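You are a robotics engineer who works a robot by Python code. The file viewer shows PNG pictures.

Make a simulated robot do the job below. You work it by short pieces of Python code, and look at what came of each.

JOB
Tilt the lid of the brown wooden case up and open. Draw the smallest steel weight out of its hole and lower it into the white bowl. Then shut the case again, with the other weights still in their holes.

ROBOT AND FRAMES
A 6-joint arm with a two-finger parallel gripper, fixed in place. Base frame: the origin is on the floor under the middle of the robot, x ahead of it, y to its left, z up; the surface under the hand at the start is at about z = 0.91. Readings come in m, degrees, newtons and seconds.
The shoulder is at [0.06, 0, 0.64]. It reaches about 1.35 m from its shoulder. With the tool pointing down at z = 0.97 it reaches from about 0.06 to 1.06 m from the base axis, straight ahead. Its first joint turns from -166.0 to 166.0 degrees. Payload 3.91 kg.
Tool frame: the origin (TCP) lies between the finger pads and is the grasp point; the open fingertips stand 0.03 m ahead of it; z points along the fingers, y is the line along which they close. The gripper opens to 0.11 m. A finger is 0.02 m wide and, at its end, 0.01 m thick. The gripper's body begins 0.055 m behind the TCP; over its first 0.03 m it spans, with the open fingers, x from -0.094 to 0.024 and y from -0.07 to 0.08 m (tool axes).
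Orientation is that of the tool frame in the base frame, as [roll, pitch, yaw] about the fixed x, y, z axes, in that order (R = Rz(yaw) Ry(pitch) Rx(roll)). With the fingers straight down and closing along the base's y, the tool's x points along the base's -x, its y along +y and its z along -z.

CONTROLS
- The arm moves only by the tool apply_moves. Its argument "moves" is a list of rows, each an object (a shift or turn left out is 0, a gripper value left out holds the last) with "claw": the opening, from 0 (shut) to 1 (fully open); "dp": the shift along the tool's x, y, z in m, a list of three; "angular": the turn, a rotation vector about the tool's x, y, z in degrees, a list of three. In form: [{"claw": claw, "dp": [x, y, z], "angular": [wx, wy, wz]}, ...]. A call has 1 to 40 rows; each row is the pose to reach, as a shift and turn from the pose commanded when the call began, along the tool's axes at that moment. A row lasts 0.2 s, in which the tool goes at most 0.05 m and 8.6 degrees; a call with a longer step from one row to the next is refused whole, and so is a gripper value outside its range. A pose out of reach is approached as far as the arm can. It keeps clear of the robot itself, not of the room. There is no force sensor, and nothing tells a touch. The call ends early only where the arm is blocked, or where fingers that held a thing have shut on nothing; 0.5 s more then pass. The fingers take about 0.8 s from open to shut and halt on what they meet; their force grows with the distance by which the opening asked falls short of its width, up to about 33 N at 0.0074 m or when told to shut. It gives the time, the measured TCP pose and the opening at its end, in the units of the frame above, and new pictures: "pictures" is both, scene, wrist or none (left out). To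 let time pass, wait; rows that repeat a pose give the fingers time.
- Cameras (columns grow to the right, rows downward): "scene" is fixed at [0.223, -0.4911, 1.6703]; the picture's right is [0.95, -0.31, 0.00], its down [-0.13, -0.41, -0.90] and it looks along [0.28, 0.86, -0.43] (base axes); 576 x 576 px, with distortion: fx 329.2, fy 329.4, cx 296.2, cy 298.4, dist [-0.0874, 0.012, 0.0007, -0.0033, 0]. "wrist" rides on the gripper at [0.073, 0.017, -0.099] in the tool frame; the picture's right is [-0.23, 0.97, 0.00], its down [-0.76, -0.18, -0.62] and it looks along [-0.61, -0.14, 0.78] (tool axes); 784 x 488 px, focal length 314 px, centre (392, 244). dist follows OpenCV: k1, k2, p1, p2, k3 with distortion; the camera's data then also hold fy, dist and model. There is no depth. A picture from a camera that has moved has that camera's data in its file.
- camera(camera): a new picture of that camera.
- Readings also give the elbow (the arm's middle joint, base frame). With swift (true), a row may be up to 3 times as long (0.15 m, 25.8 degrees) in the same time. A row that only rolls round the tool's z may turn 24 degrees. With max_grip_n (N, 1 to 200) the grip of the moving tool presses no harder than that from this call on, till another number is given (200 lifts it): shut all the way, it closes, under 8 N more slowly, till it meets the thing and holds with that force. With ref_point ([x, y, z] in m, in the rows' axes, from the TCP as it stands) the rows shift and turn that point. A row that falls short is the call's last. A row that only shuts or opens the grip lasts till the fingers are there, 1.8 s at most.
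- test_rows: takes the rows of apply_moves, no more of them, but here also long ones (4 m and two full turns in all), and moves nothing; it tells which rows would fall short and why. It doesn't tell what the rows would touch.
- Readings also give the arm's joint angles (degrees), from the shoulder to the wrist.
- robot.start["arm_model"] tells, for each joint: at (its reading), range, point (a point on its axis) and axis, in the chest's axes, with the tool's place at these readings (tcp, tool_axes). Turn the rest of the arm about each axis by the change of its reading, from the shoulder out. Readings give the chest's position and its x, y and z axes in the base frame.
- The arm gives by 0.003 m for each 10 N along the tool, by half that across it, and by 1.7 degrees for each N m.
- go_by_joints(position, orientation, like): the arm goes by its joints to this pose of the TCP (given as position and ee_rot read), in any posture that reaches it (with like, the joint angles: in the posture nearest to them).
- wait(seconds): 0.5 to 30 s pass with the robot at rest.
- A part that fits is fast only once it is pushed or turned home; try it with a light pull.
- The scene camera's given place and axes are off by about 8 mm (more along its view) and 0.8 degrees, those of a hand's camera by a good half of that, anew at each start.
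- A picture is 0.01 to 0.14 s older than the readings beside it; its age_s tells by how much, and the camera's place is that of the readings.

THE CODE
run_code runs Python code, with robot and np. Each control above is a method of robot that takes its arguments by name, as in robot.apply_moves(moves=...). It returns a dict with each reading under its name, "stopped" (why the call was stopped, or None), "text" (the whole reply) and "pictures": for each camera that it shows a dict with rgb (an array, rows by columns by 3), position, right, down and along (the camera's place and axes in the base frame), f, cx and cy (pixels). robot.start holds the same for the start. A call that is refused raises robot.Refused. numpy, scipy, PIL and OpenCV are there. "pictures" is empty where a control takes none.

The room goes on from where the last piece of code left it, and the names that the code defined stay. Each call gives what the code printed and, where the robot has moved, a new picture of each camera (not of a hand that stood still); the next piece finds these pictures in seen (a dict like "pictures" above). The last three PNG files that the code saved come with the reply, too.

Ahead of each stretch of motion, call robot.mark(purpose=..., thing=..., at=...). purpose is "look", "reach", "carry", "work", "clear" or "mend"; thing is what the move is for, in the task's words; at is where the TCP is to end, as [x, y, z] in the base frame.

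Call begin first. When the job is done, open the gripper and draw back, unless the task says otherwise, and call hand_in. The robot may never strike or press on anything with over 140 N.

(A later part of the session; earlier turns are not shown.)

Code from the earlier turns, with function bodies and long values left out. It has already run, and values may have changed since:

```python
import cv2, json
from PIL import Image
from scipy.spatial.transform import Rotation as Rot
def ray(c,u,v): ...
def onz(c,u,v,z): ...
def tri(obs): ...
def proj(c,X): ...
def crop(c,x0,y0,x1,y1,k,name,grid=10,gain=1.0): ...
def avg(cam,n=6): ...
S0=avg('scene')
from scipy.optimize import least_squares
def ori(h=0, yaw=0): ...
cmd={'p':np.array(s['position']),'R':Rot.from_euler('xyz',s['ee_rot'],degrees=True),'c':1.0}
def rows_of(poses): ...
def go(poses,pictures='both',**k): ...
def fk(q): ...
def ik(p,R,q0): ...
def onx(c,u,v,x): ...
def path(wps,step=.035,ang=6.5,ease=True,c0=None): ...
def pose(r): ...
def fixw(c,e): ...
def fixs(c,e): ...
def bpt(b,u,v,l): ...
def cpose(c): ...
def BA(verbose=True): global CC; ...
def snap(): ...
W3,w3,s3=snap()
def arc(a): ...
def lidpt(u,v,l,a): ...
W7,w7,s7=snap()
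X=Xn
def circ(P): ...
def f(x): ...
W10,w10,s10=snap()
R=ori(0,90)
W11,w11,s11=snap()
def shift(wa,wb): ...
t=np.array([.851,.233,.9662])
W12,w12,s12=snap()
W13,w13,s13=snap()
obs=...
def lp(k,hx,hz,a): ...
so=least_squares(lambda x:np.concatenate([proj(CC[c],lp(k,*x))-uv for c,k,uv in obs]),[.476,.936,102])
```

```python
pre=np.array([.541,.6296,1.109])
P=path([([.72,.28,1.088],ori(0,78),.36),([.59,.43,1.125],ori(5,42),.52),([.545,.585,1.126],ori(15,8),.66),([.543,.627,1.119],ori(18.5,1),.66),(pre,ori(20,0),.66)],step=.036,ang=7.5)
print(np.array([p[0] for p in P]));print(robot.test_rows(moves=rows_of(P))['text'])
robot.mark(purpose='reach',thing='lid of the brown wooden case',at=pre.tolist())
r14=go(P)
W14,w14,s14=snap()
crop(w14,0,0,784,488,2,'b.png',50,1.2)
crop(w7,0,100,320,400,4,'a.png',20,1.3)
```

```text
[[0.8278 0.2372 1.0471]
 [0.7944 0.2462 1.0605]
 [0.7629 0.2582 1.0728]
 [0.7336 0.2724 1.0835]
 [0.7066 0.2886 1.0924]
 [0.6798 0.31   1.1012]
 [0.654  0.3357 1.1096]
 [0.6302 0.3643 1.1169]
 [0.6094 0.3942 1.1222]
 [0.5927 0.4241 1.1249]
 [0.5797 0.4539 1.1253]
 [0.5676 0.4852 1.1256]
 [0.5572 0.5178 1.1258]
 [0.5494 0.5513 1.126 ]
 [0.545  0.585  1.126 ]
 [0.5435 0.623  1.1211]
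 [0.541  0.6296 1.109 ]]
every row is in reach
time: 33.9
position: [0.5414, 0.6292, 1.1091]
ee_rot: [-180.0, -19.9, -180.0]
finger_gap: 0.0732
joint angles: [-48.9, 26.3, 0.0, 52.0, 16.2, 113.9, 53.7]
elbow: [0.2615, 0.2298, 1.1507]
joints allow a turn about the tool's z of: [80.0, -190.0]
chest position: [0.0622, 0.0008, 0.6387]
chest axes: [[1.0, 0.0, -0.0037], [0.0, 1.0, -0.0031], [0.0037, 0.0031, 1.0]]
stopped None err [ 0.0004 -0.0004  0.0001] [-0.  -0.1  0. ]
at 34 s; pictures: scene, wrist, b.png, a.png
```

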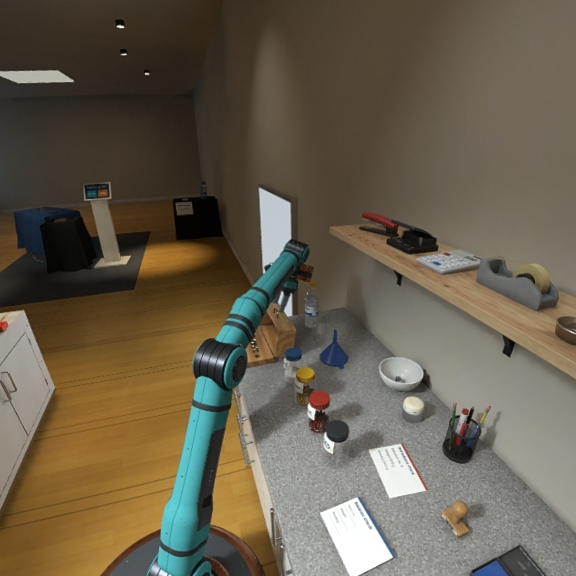

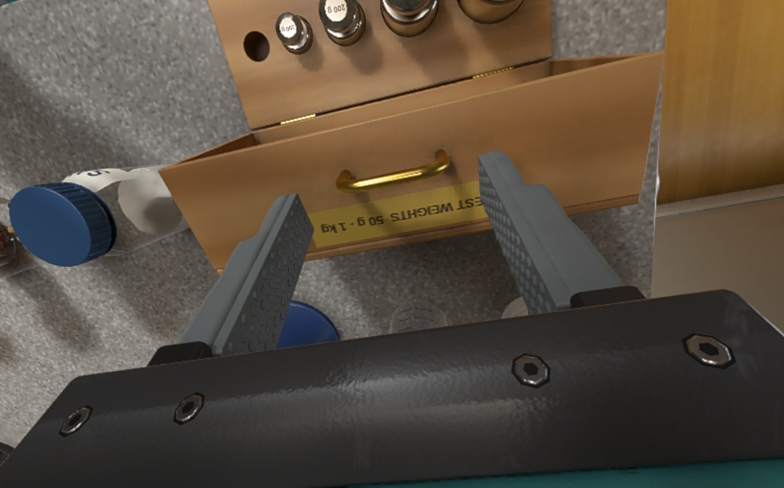

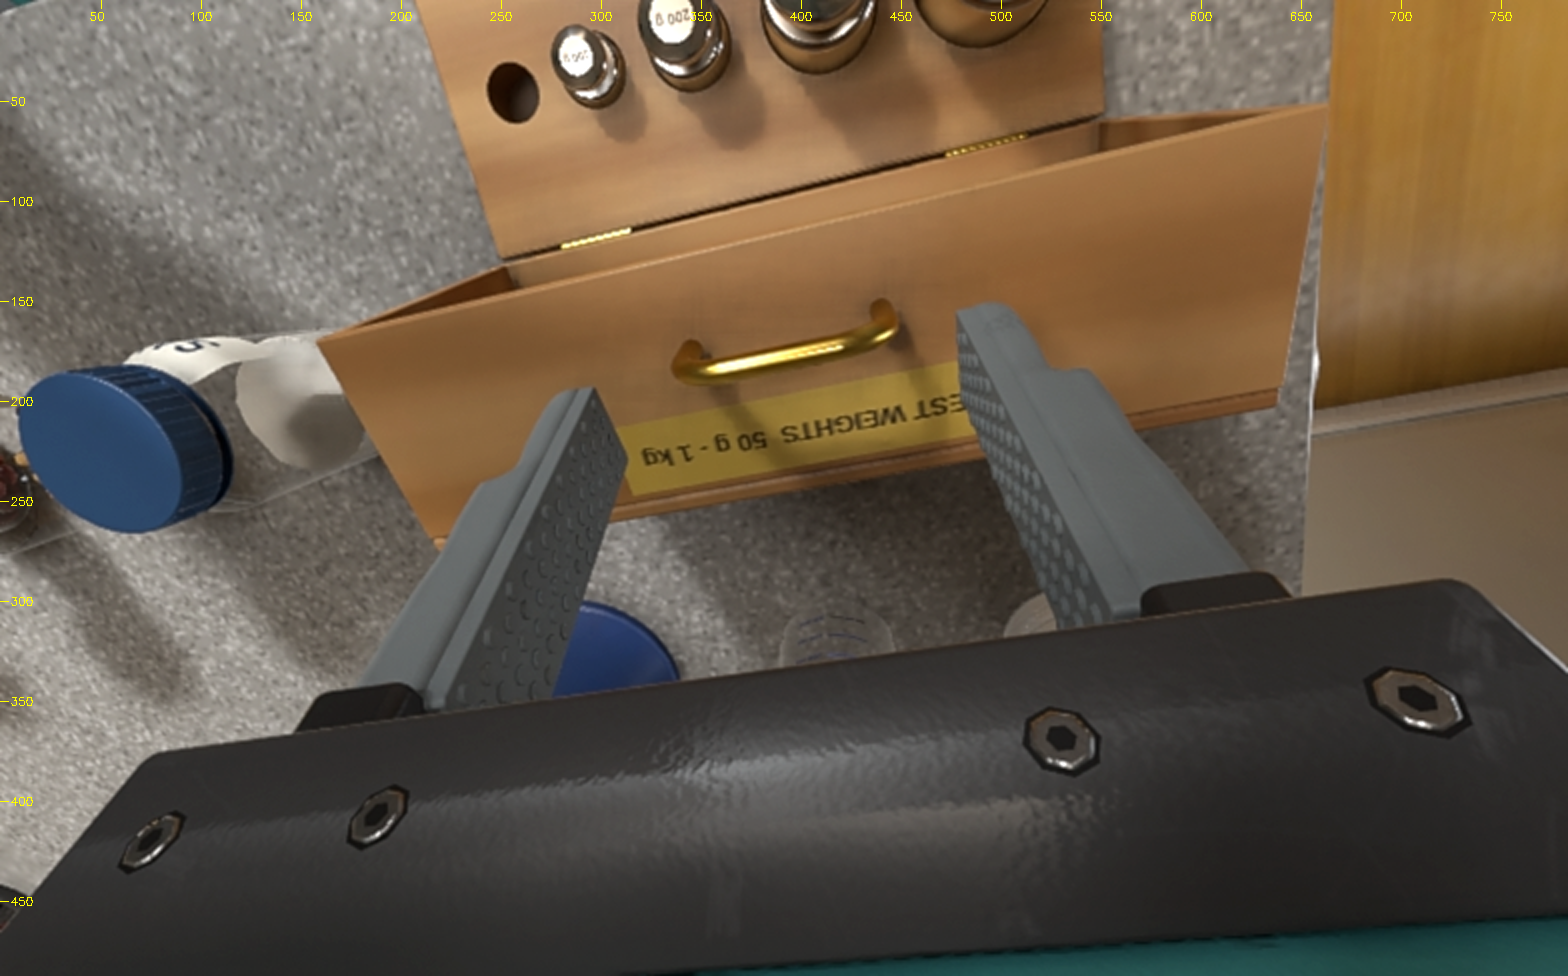

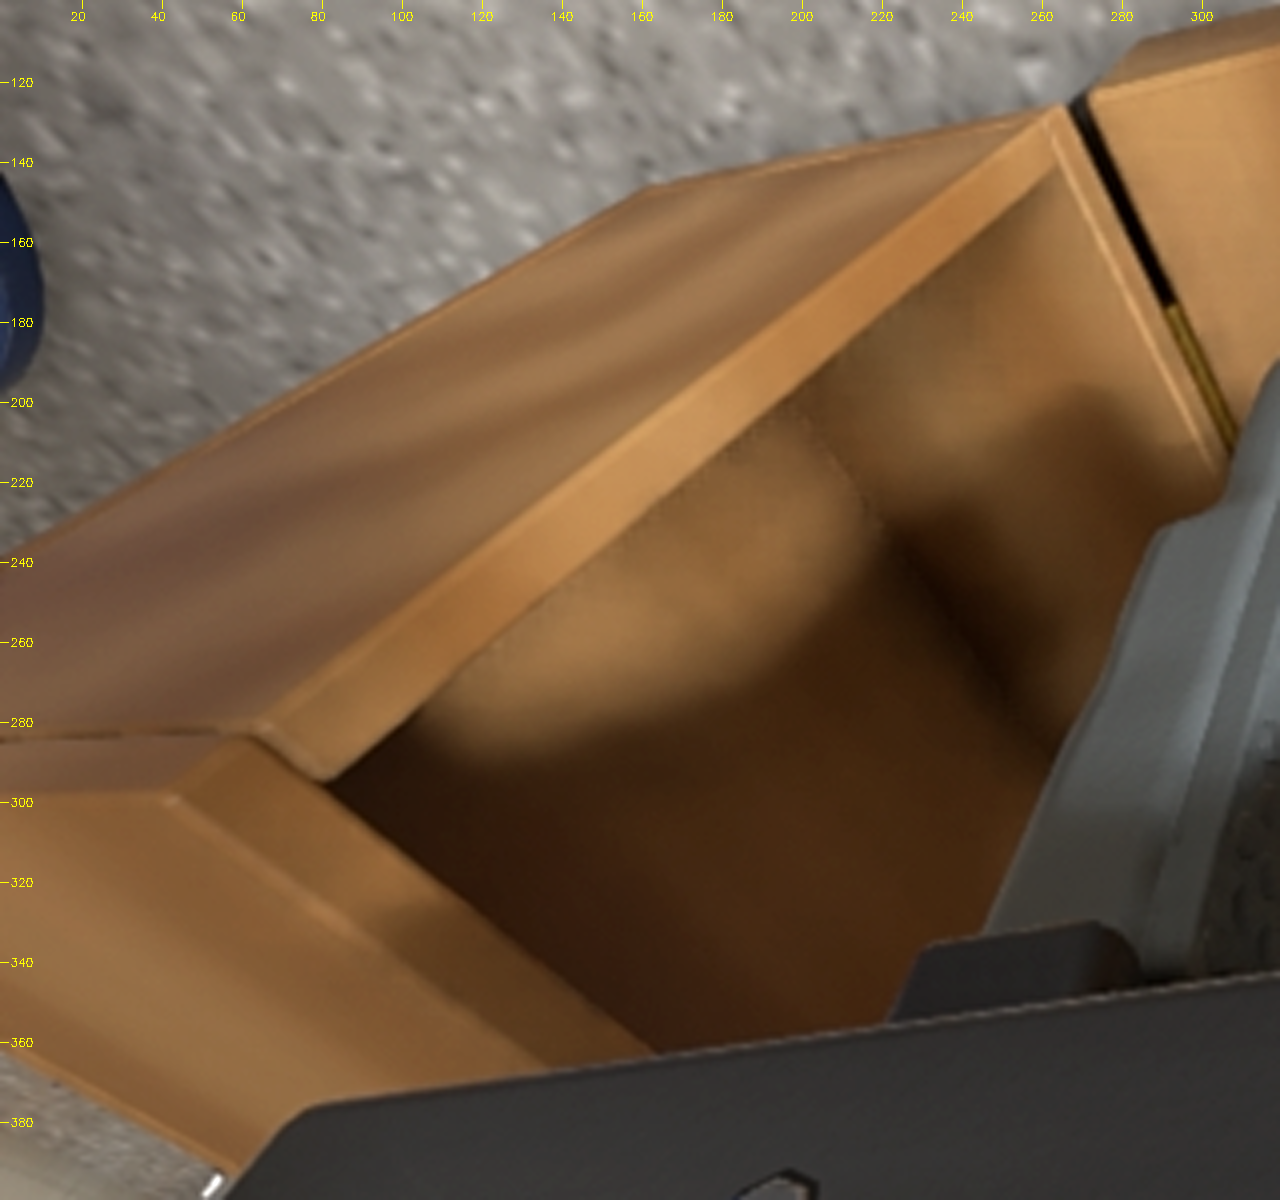

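```python
CC['W14']=w14
obs[3]=('W7',(0,-1,'s'),(42,299))
obs+=[('W14',(0,-1,'s'),(158.5,170.5)),('W14',(0,1,'s'),(664,51)),('W14',(0,1,'t'),(638.5,203))]
so=least_squares(lambda x:np.concatenate([proj(CC[c],lp(k,*x))-uv for c,k,uv in obs]),[.476,.936,102]);print(so.x,so.fun.round(1))
hx,hz,a0=so.x
H=np.array([hx,.63,hz]);G=np.array([.3245,.63,.9635]);print(arc(a0)[0])
```

```text
[  0.478    0.9355 100.1468] [-3.  -1.1 -1.6  1.1 -0.5  2.4 -1.8 -4.1 -0.  -0.7  0.6 -0.9 -1.3 -2.3
  1.7 -0.2  1.5  0.6]
[0.5326 0.63   1.0817]
at 34 s; pictures: none, as the robot has not moved
```

```python
H=np.array([.4768,.6298,.9362]);G=np.array([.3245,.6298,.9635])
g,Rg=arc(100)
robot.mark(purpose='reach',thing='lid of the brown wooden case',at=g.tolist())
r15=go([(g+(cmd['p']-g)*.35,Rg,.65),(g,Rg,.64),(g,Rg,0.)],max_grip_n=16)
print(g)
```

```text
time: 35.6
position: [0.5319, 0.6305, 1.0813]
ee_rot: [-180.0, -20.1, -179.9]
finger_gap: 0.0551
joint angles: [-49.4, 24.5, 0.0, 57.8, 16.0, 110.2, 53.1]
elbow: [0.2494, 0.2179, 1.1621]
joints allow a turn about the tool's z of: [90.0, -200.0]
chest position: [0.0622, 0.0009, 0.6387]
chest axes: [[1.0, 0.0, -0.0037], [-0.0001, 1.0, -0.0033], [0.0037, 0.0033, 1.0]]
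stopped None err [ 0.0018  0.0007 -0.0001] [-0.0001  0.1     0.1   ]
[0.5301 0.6298 1.0814]
at 36 s; pictures: scene, wrist
```

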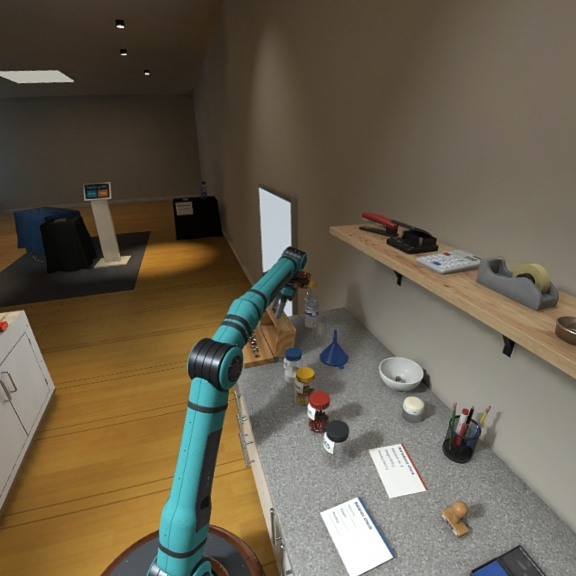

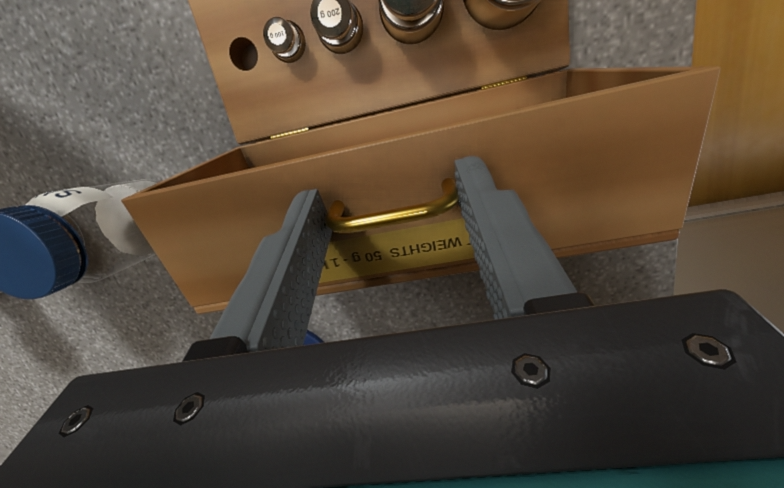

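```python
A=[98,94]+list(range(88,9,-6))+[5.5,2.5,.5,-.8]
P=[(*arc(a),None) for a in A]
print(robot.test_rows(moves=rows_of(P))['text'])
robot.mark(purpose='work',thing='lid of the brown wooden case',at=P[-1][0].tolist())
r16=go(P)
W16,w16,s16=snap()
crop(w16,0,0,784,488,2,'b.png',50,1.2)
crop(w3,0,0,784,488,2,'a.png',50,1.2)
```

```text
every row is in reach
time: 40.0
position: [0.3239, 0.6287, 0.9624]
ee_rot: [178.4, 80.9, 178.7]
finger_gap: 0.0546
joint angles: [-84.5, 7.8, 0.0, 111.1, -84.8, 80.5, 118.4]
elbow: [0.0694, 0.1228, 1.2183]
joints allow a turn about the tool's z of: [50.0, -290.0]
chest position: [0.061, 0.002, 0.6402]
chest axes: [[1.0, 0.0001, -0.0013], [-0.0001, 1.0, -0.0029], [0.0013, 0.0029, 1.0]]
stopped None err [-0.0002 -0.0011  0.001 ] [ 0.2533 -0.1029  0.2796]
at 40 s; pictures: scene, wrist, b.png, a.png
```

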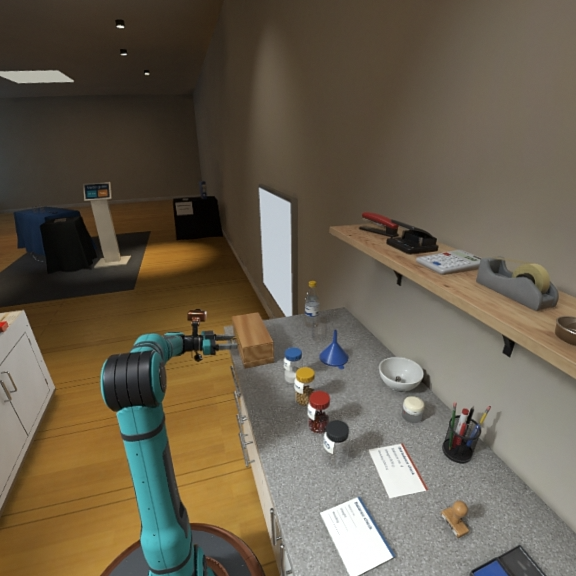

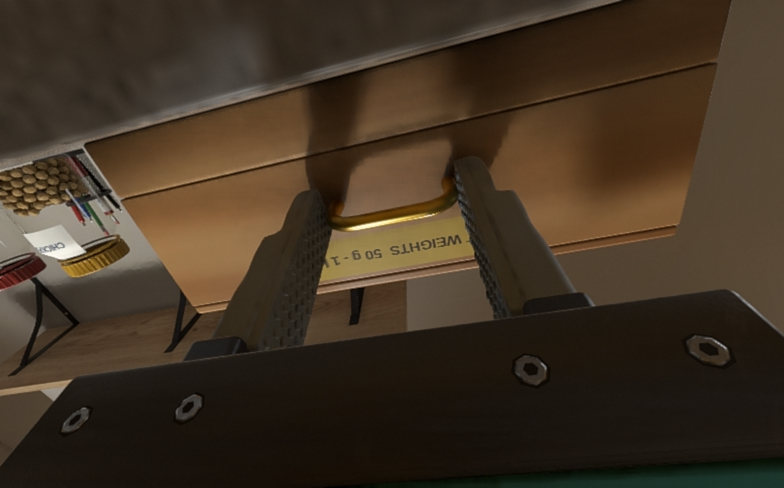

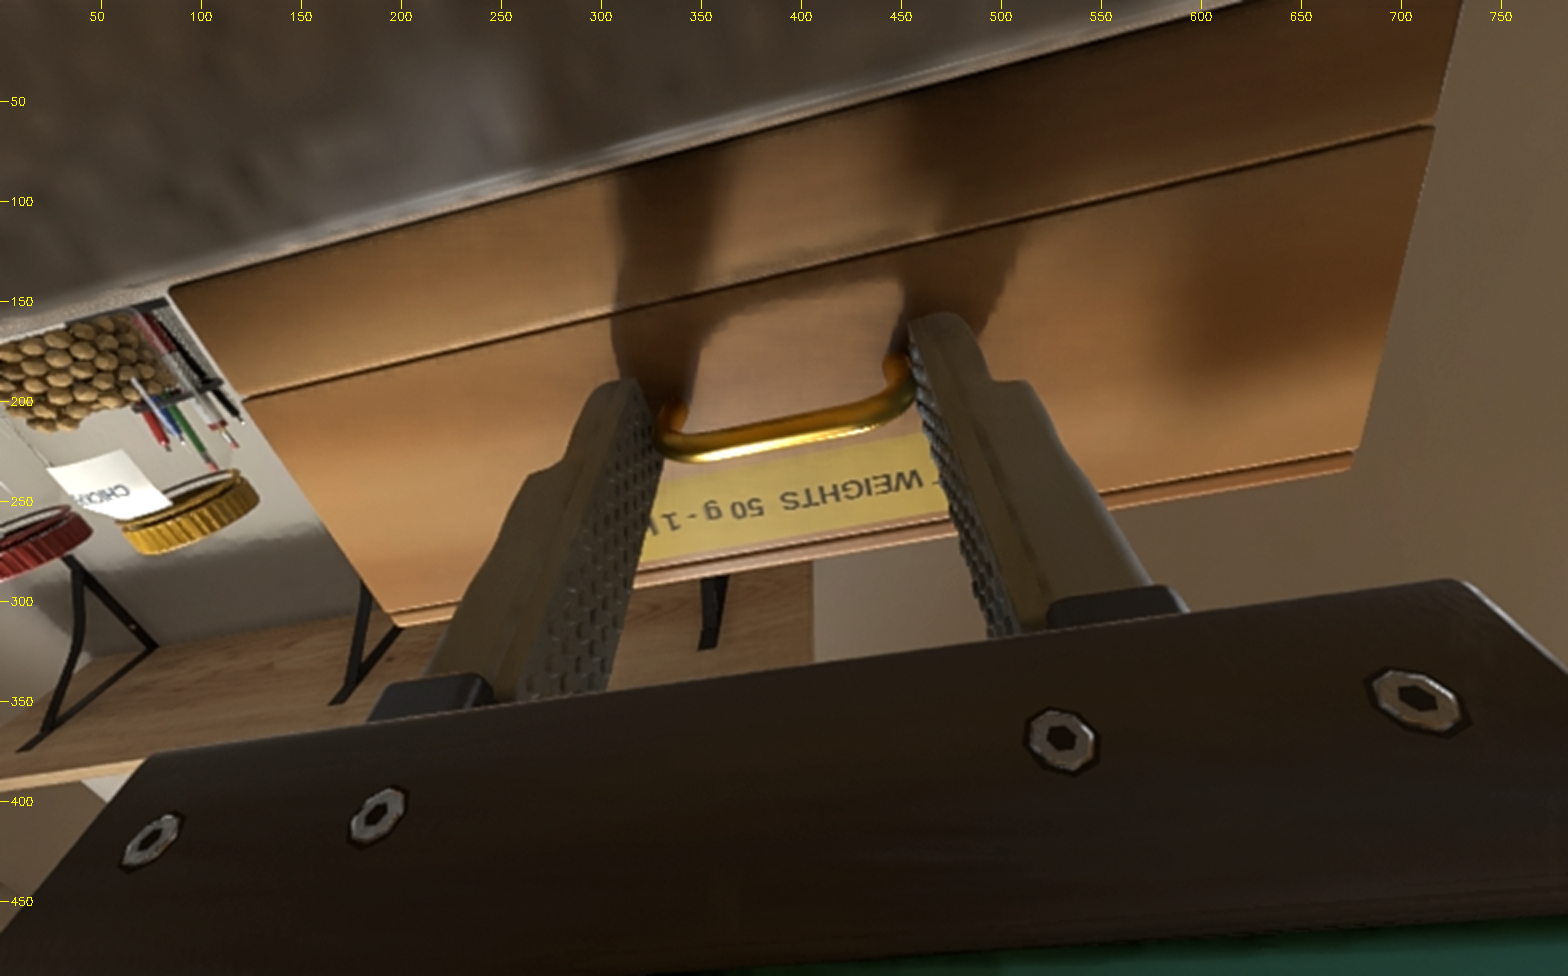

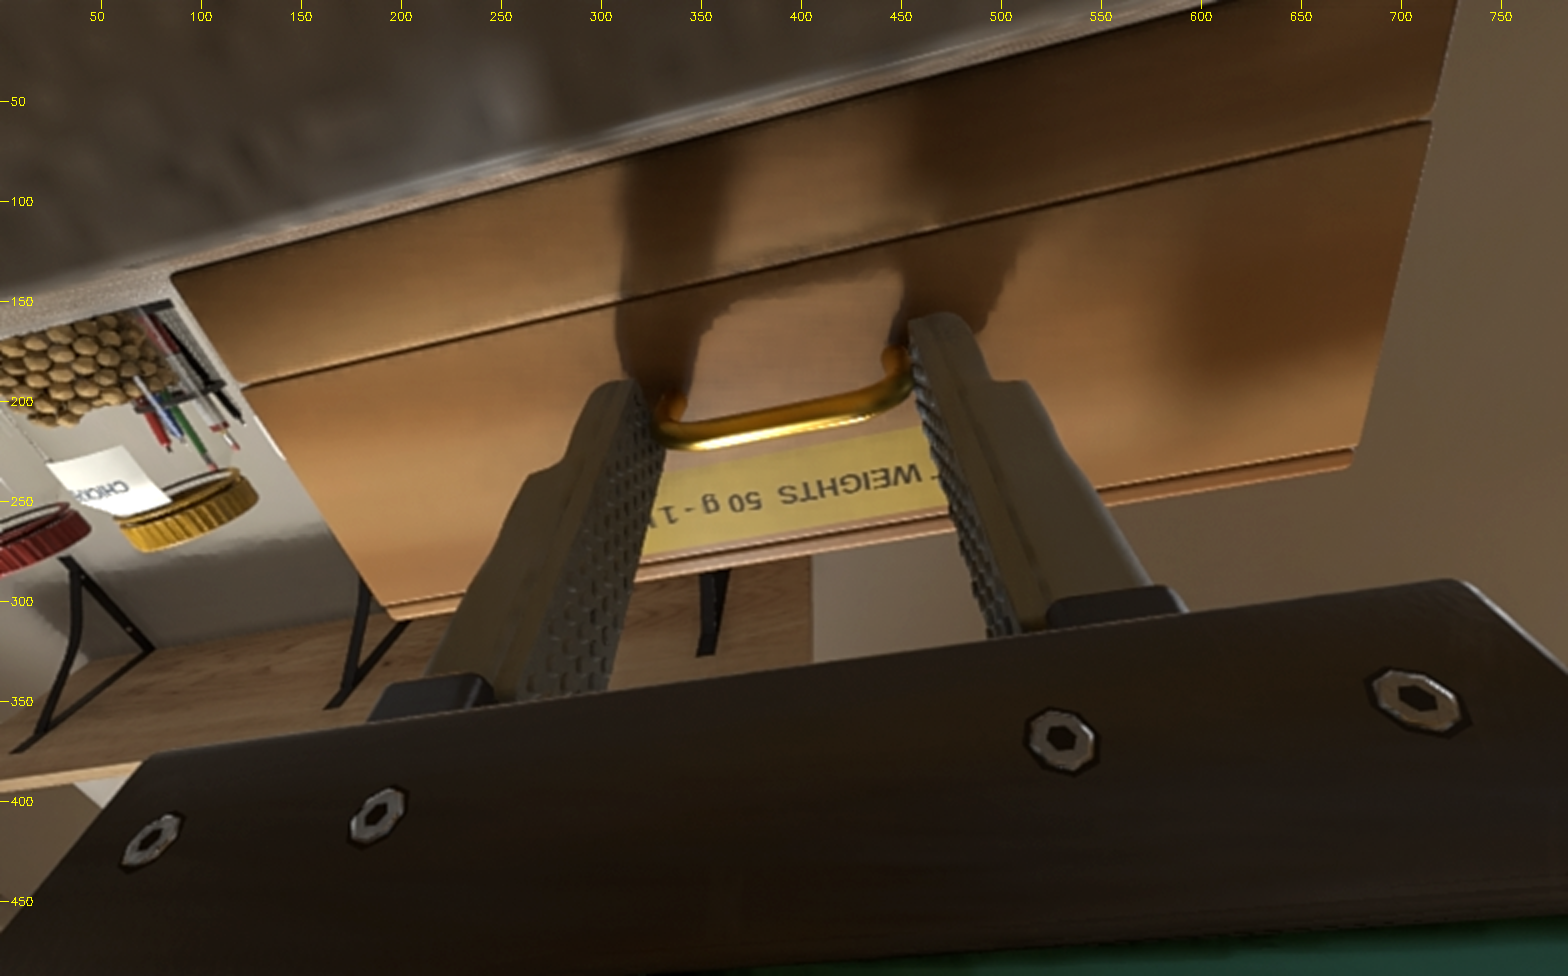

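```python
p0,R0=cmd['p'].copy(),cmd['R']
end=np.array([.235,.63,1.04])
robot.mark(purpose='clear',thing='lid of the brown wooden case',at=end.tolist())
P=[(p0,R0,.7),(p0-R0.apply([0,0,.012]),R0,.8),(p0-R0.apply([0,0,.038]),R0,.9),(np.array([.262,.63,.99]),ori(-77),1.),(np.array([.243,.63,1.022]),ori(-72),1.),(end,ori(-69),1.)]
r17=go(P)
W17,w17,s17=snap()
a=np.vstack([S0['rgb'][270:470,210:500],s17['rgb'][270:470,210:500]])
Image.fromarray(cv2.resize(a,None,fx=3.5,fy=3.5,interpolation=cv2.INTER_CUBIC)).save('a.png')
```

```text
time: 42.0
position: [0.2347, 0.6291, 1.0414]
ee_rot: [-179.3, 68.8, -179.6]
finger_gap: 0.1098
joint angles: [-91.5, 4.3, 0.0, 102.2, -69.2, 85.7, 105.9]
elbow: [0.0572, 0.0922, 1.2275]
joints allow a turn about the tool's z of: [60.0, -270.0]
chest position: [0.0608, 0.0017, 0.6402]
chest axes: [[1.0, 0.0, -0.001], [0.0, 1.0, -0.0024], [0.001, 0.0024, 1.0]]
stopped None err [-0.0003 -0.0009  0.0014] [-0.2527  0.1991 -0.2531]
at 42 s; pictures: scene, wrist, a.png
```

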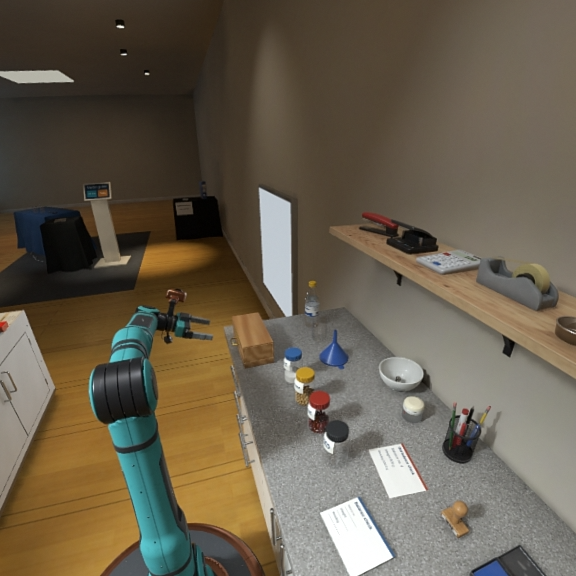

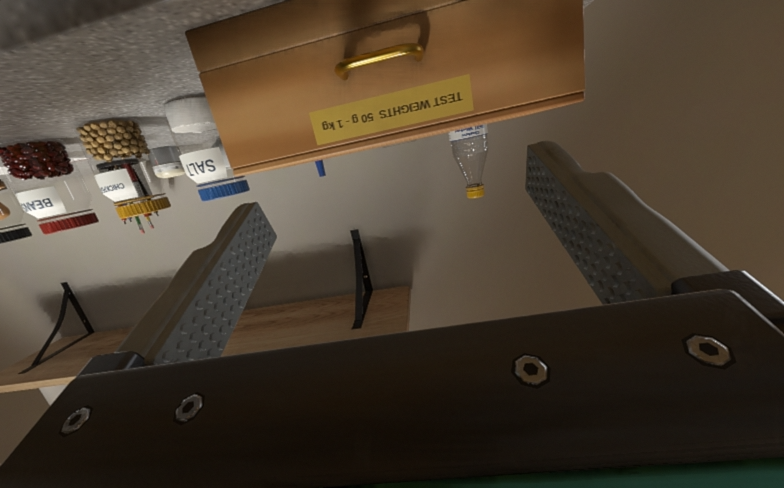

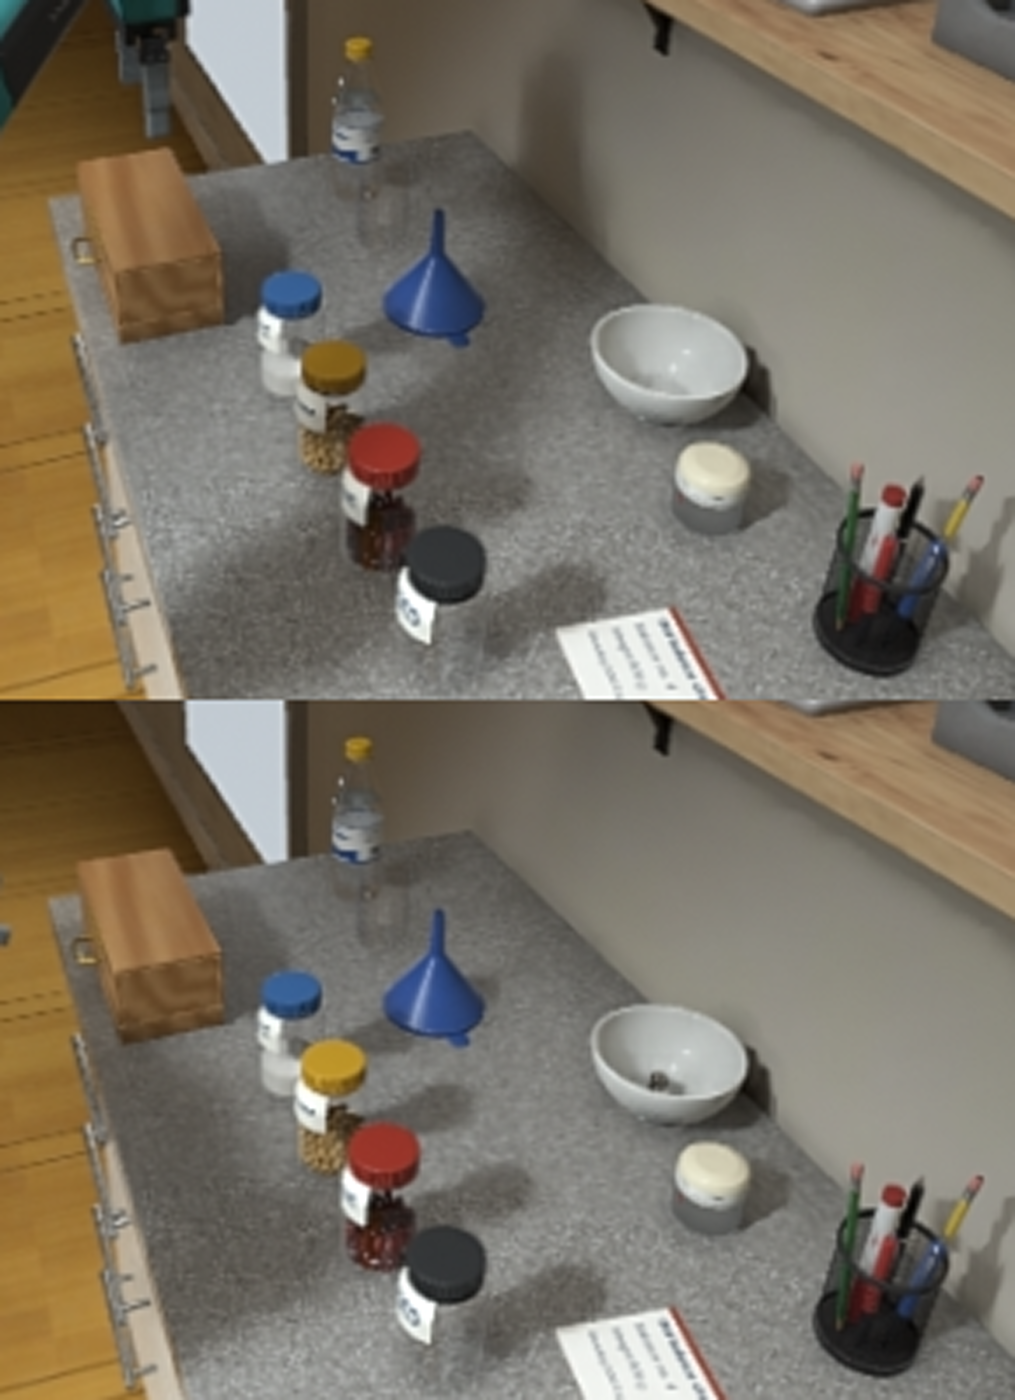

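Request:
hand_in()

```text
Handed in.
```

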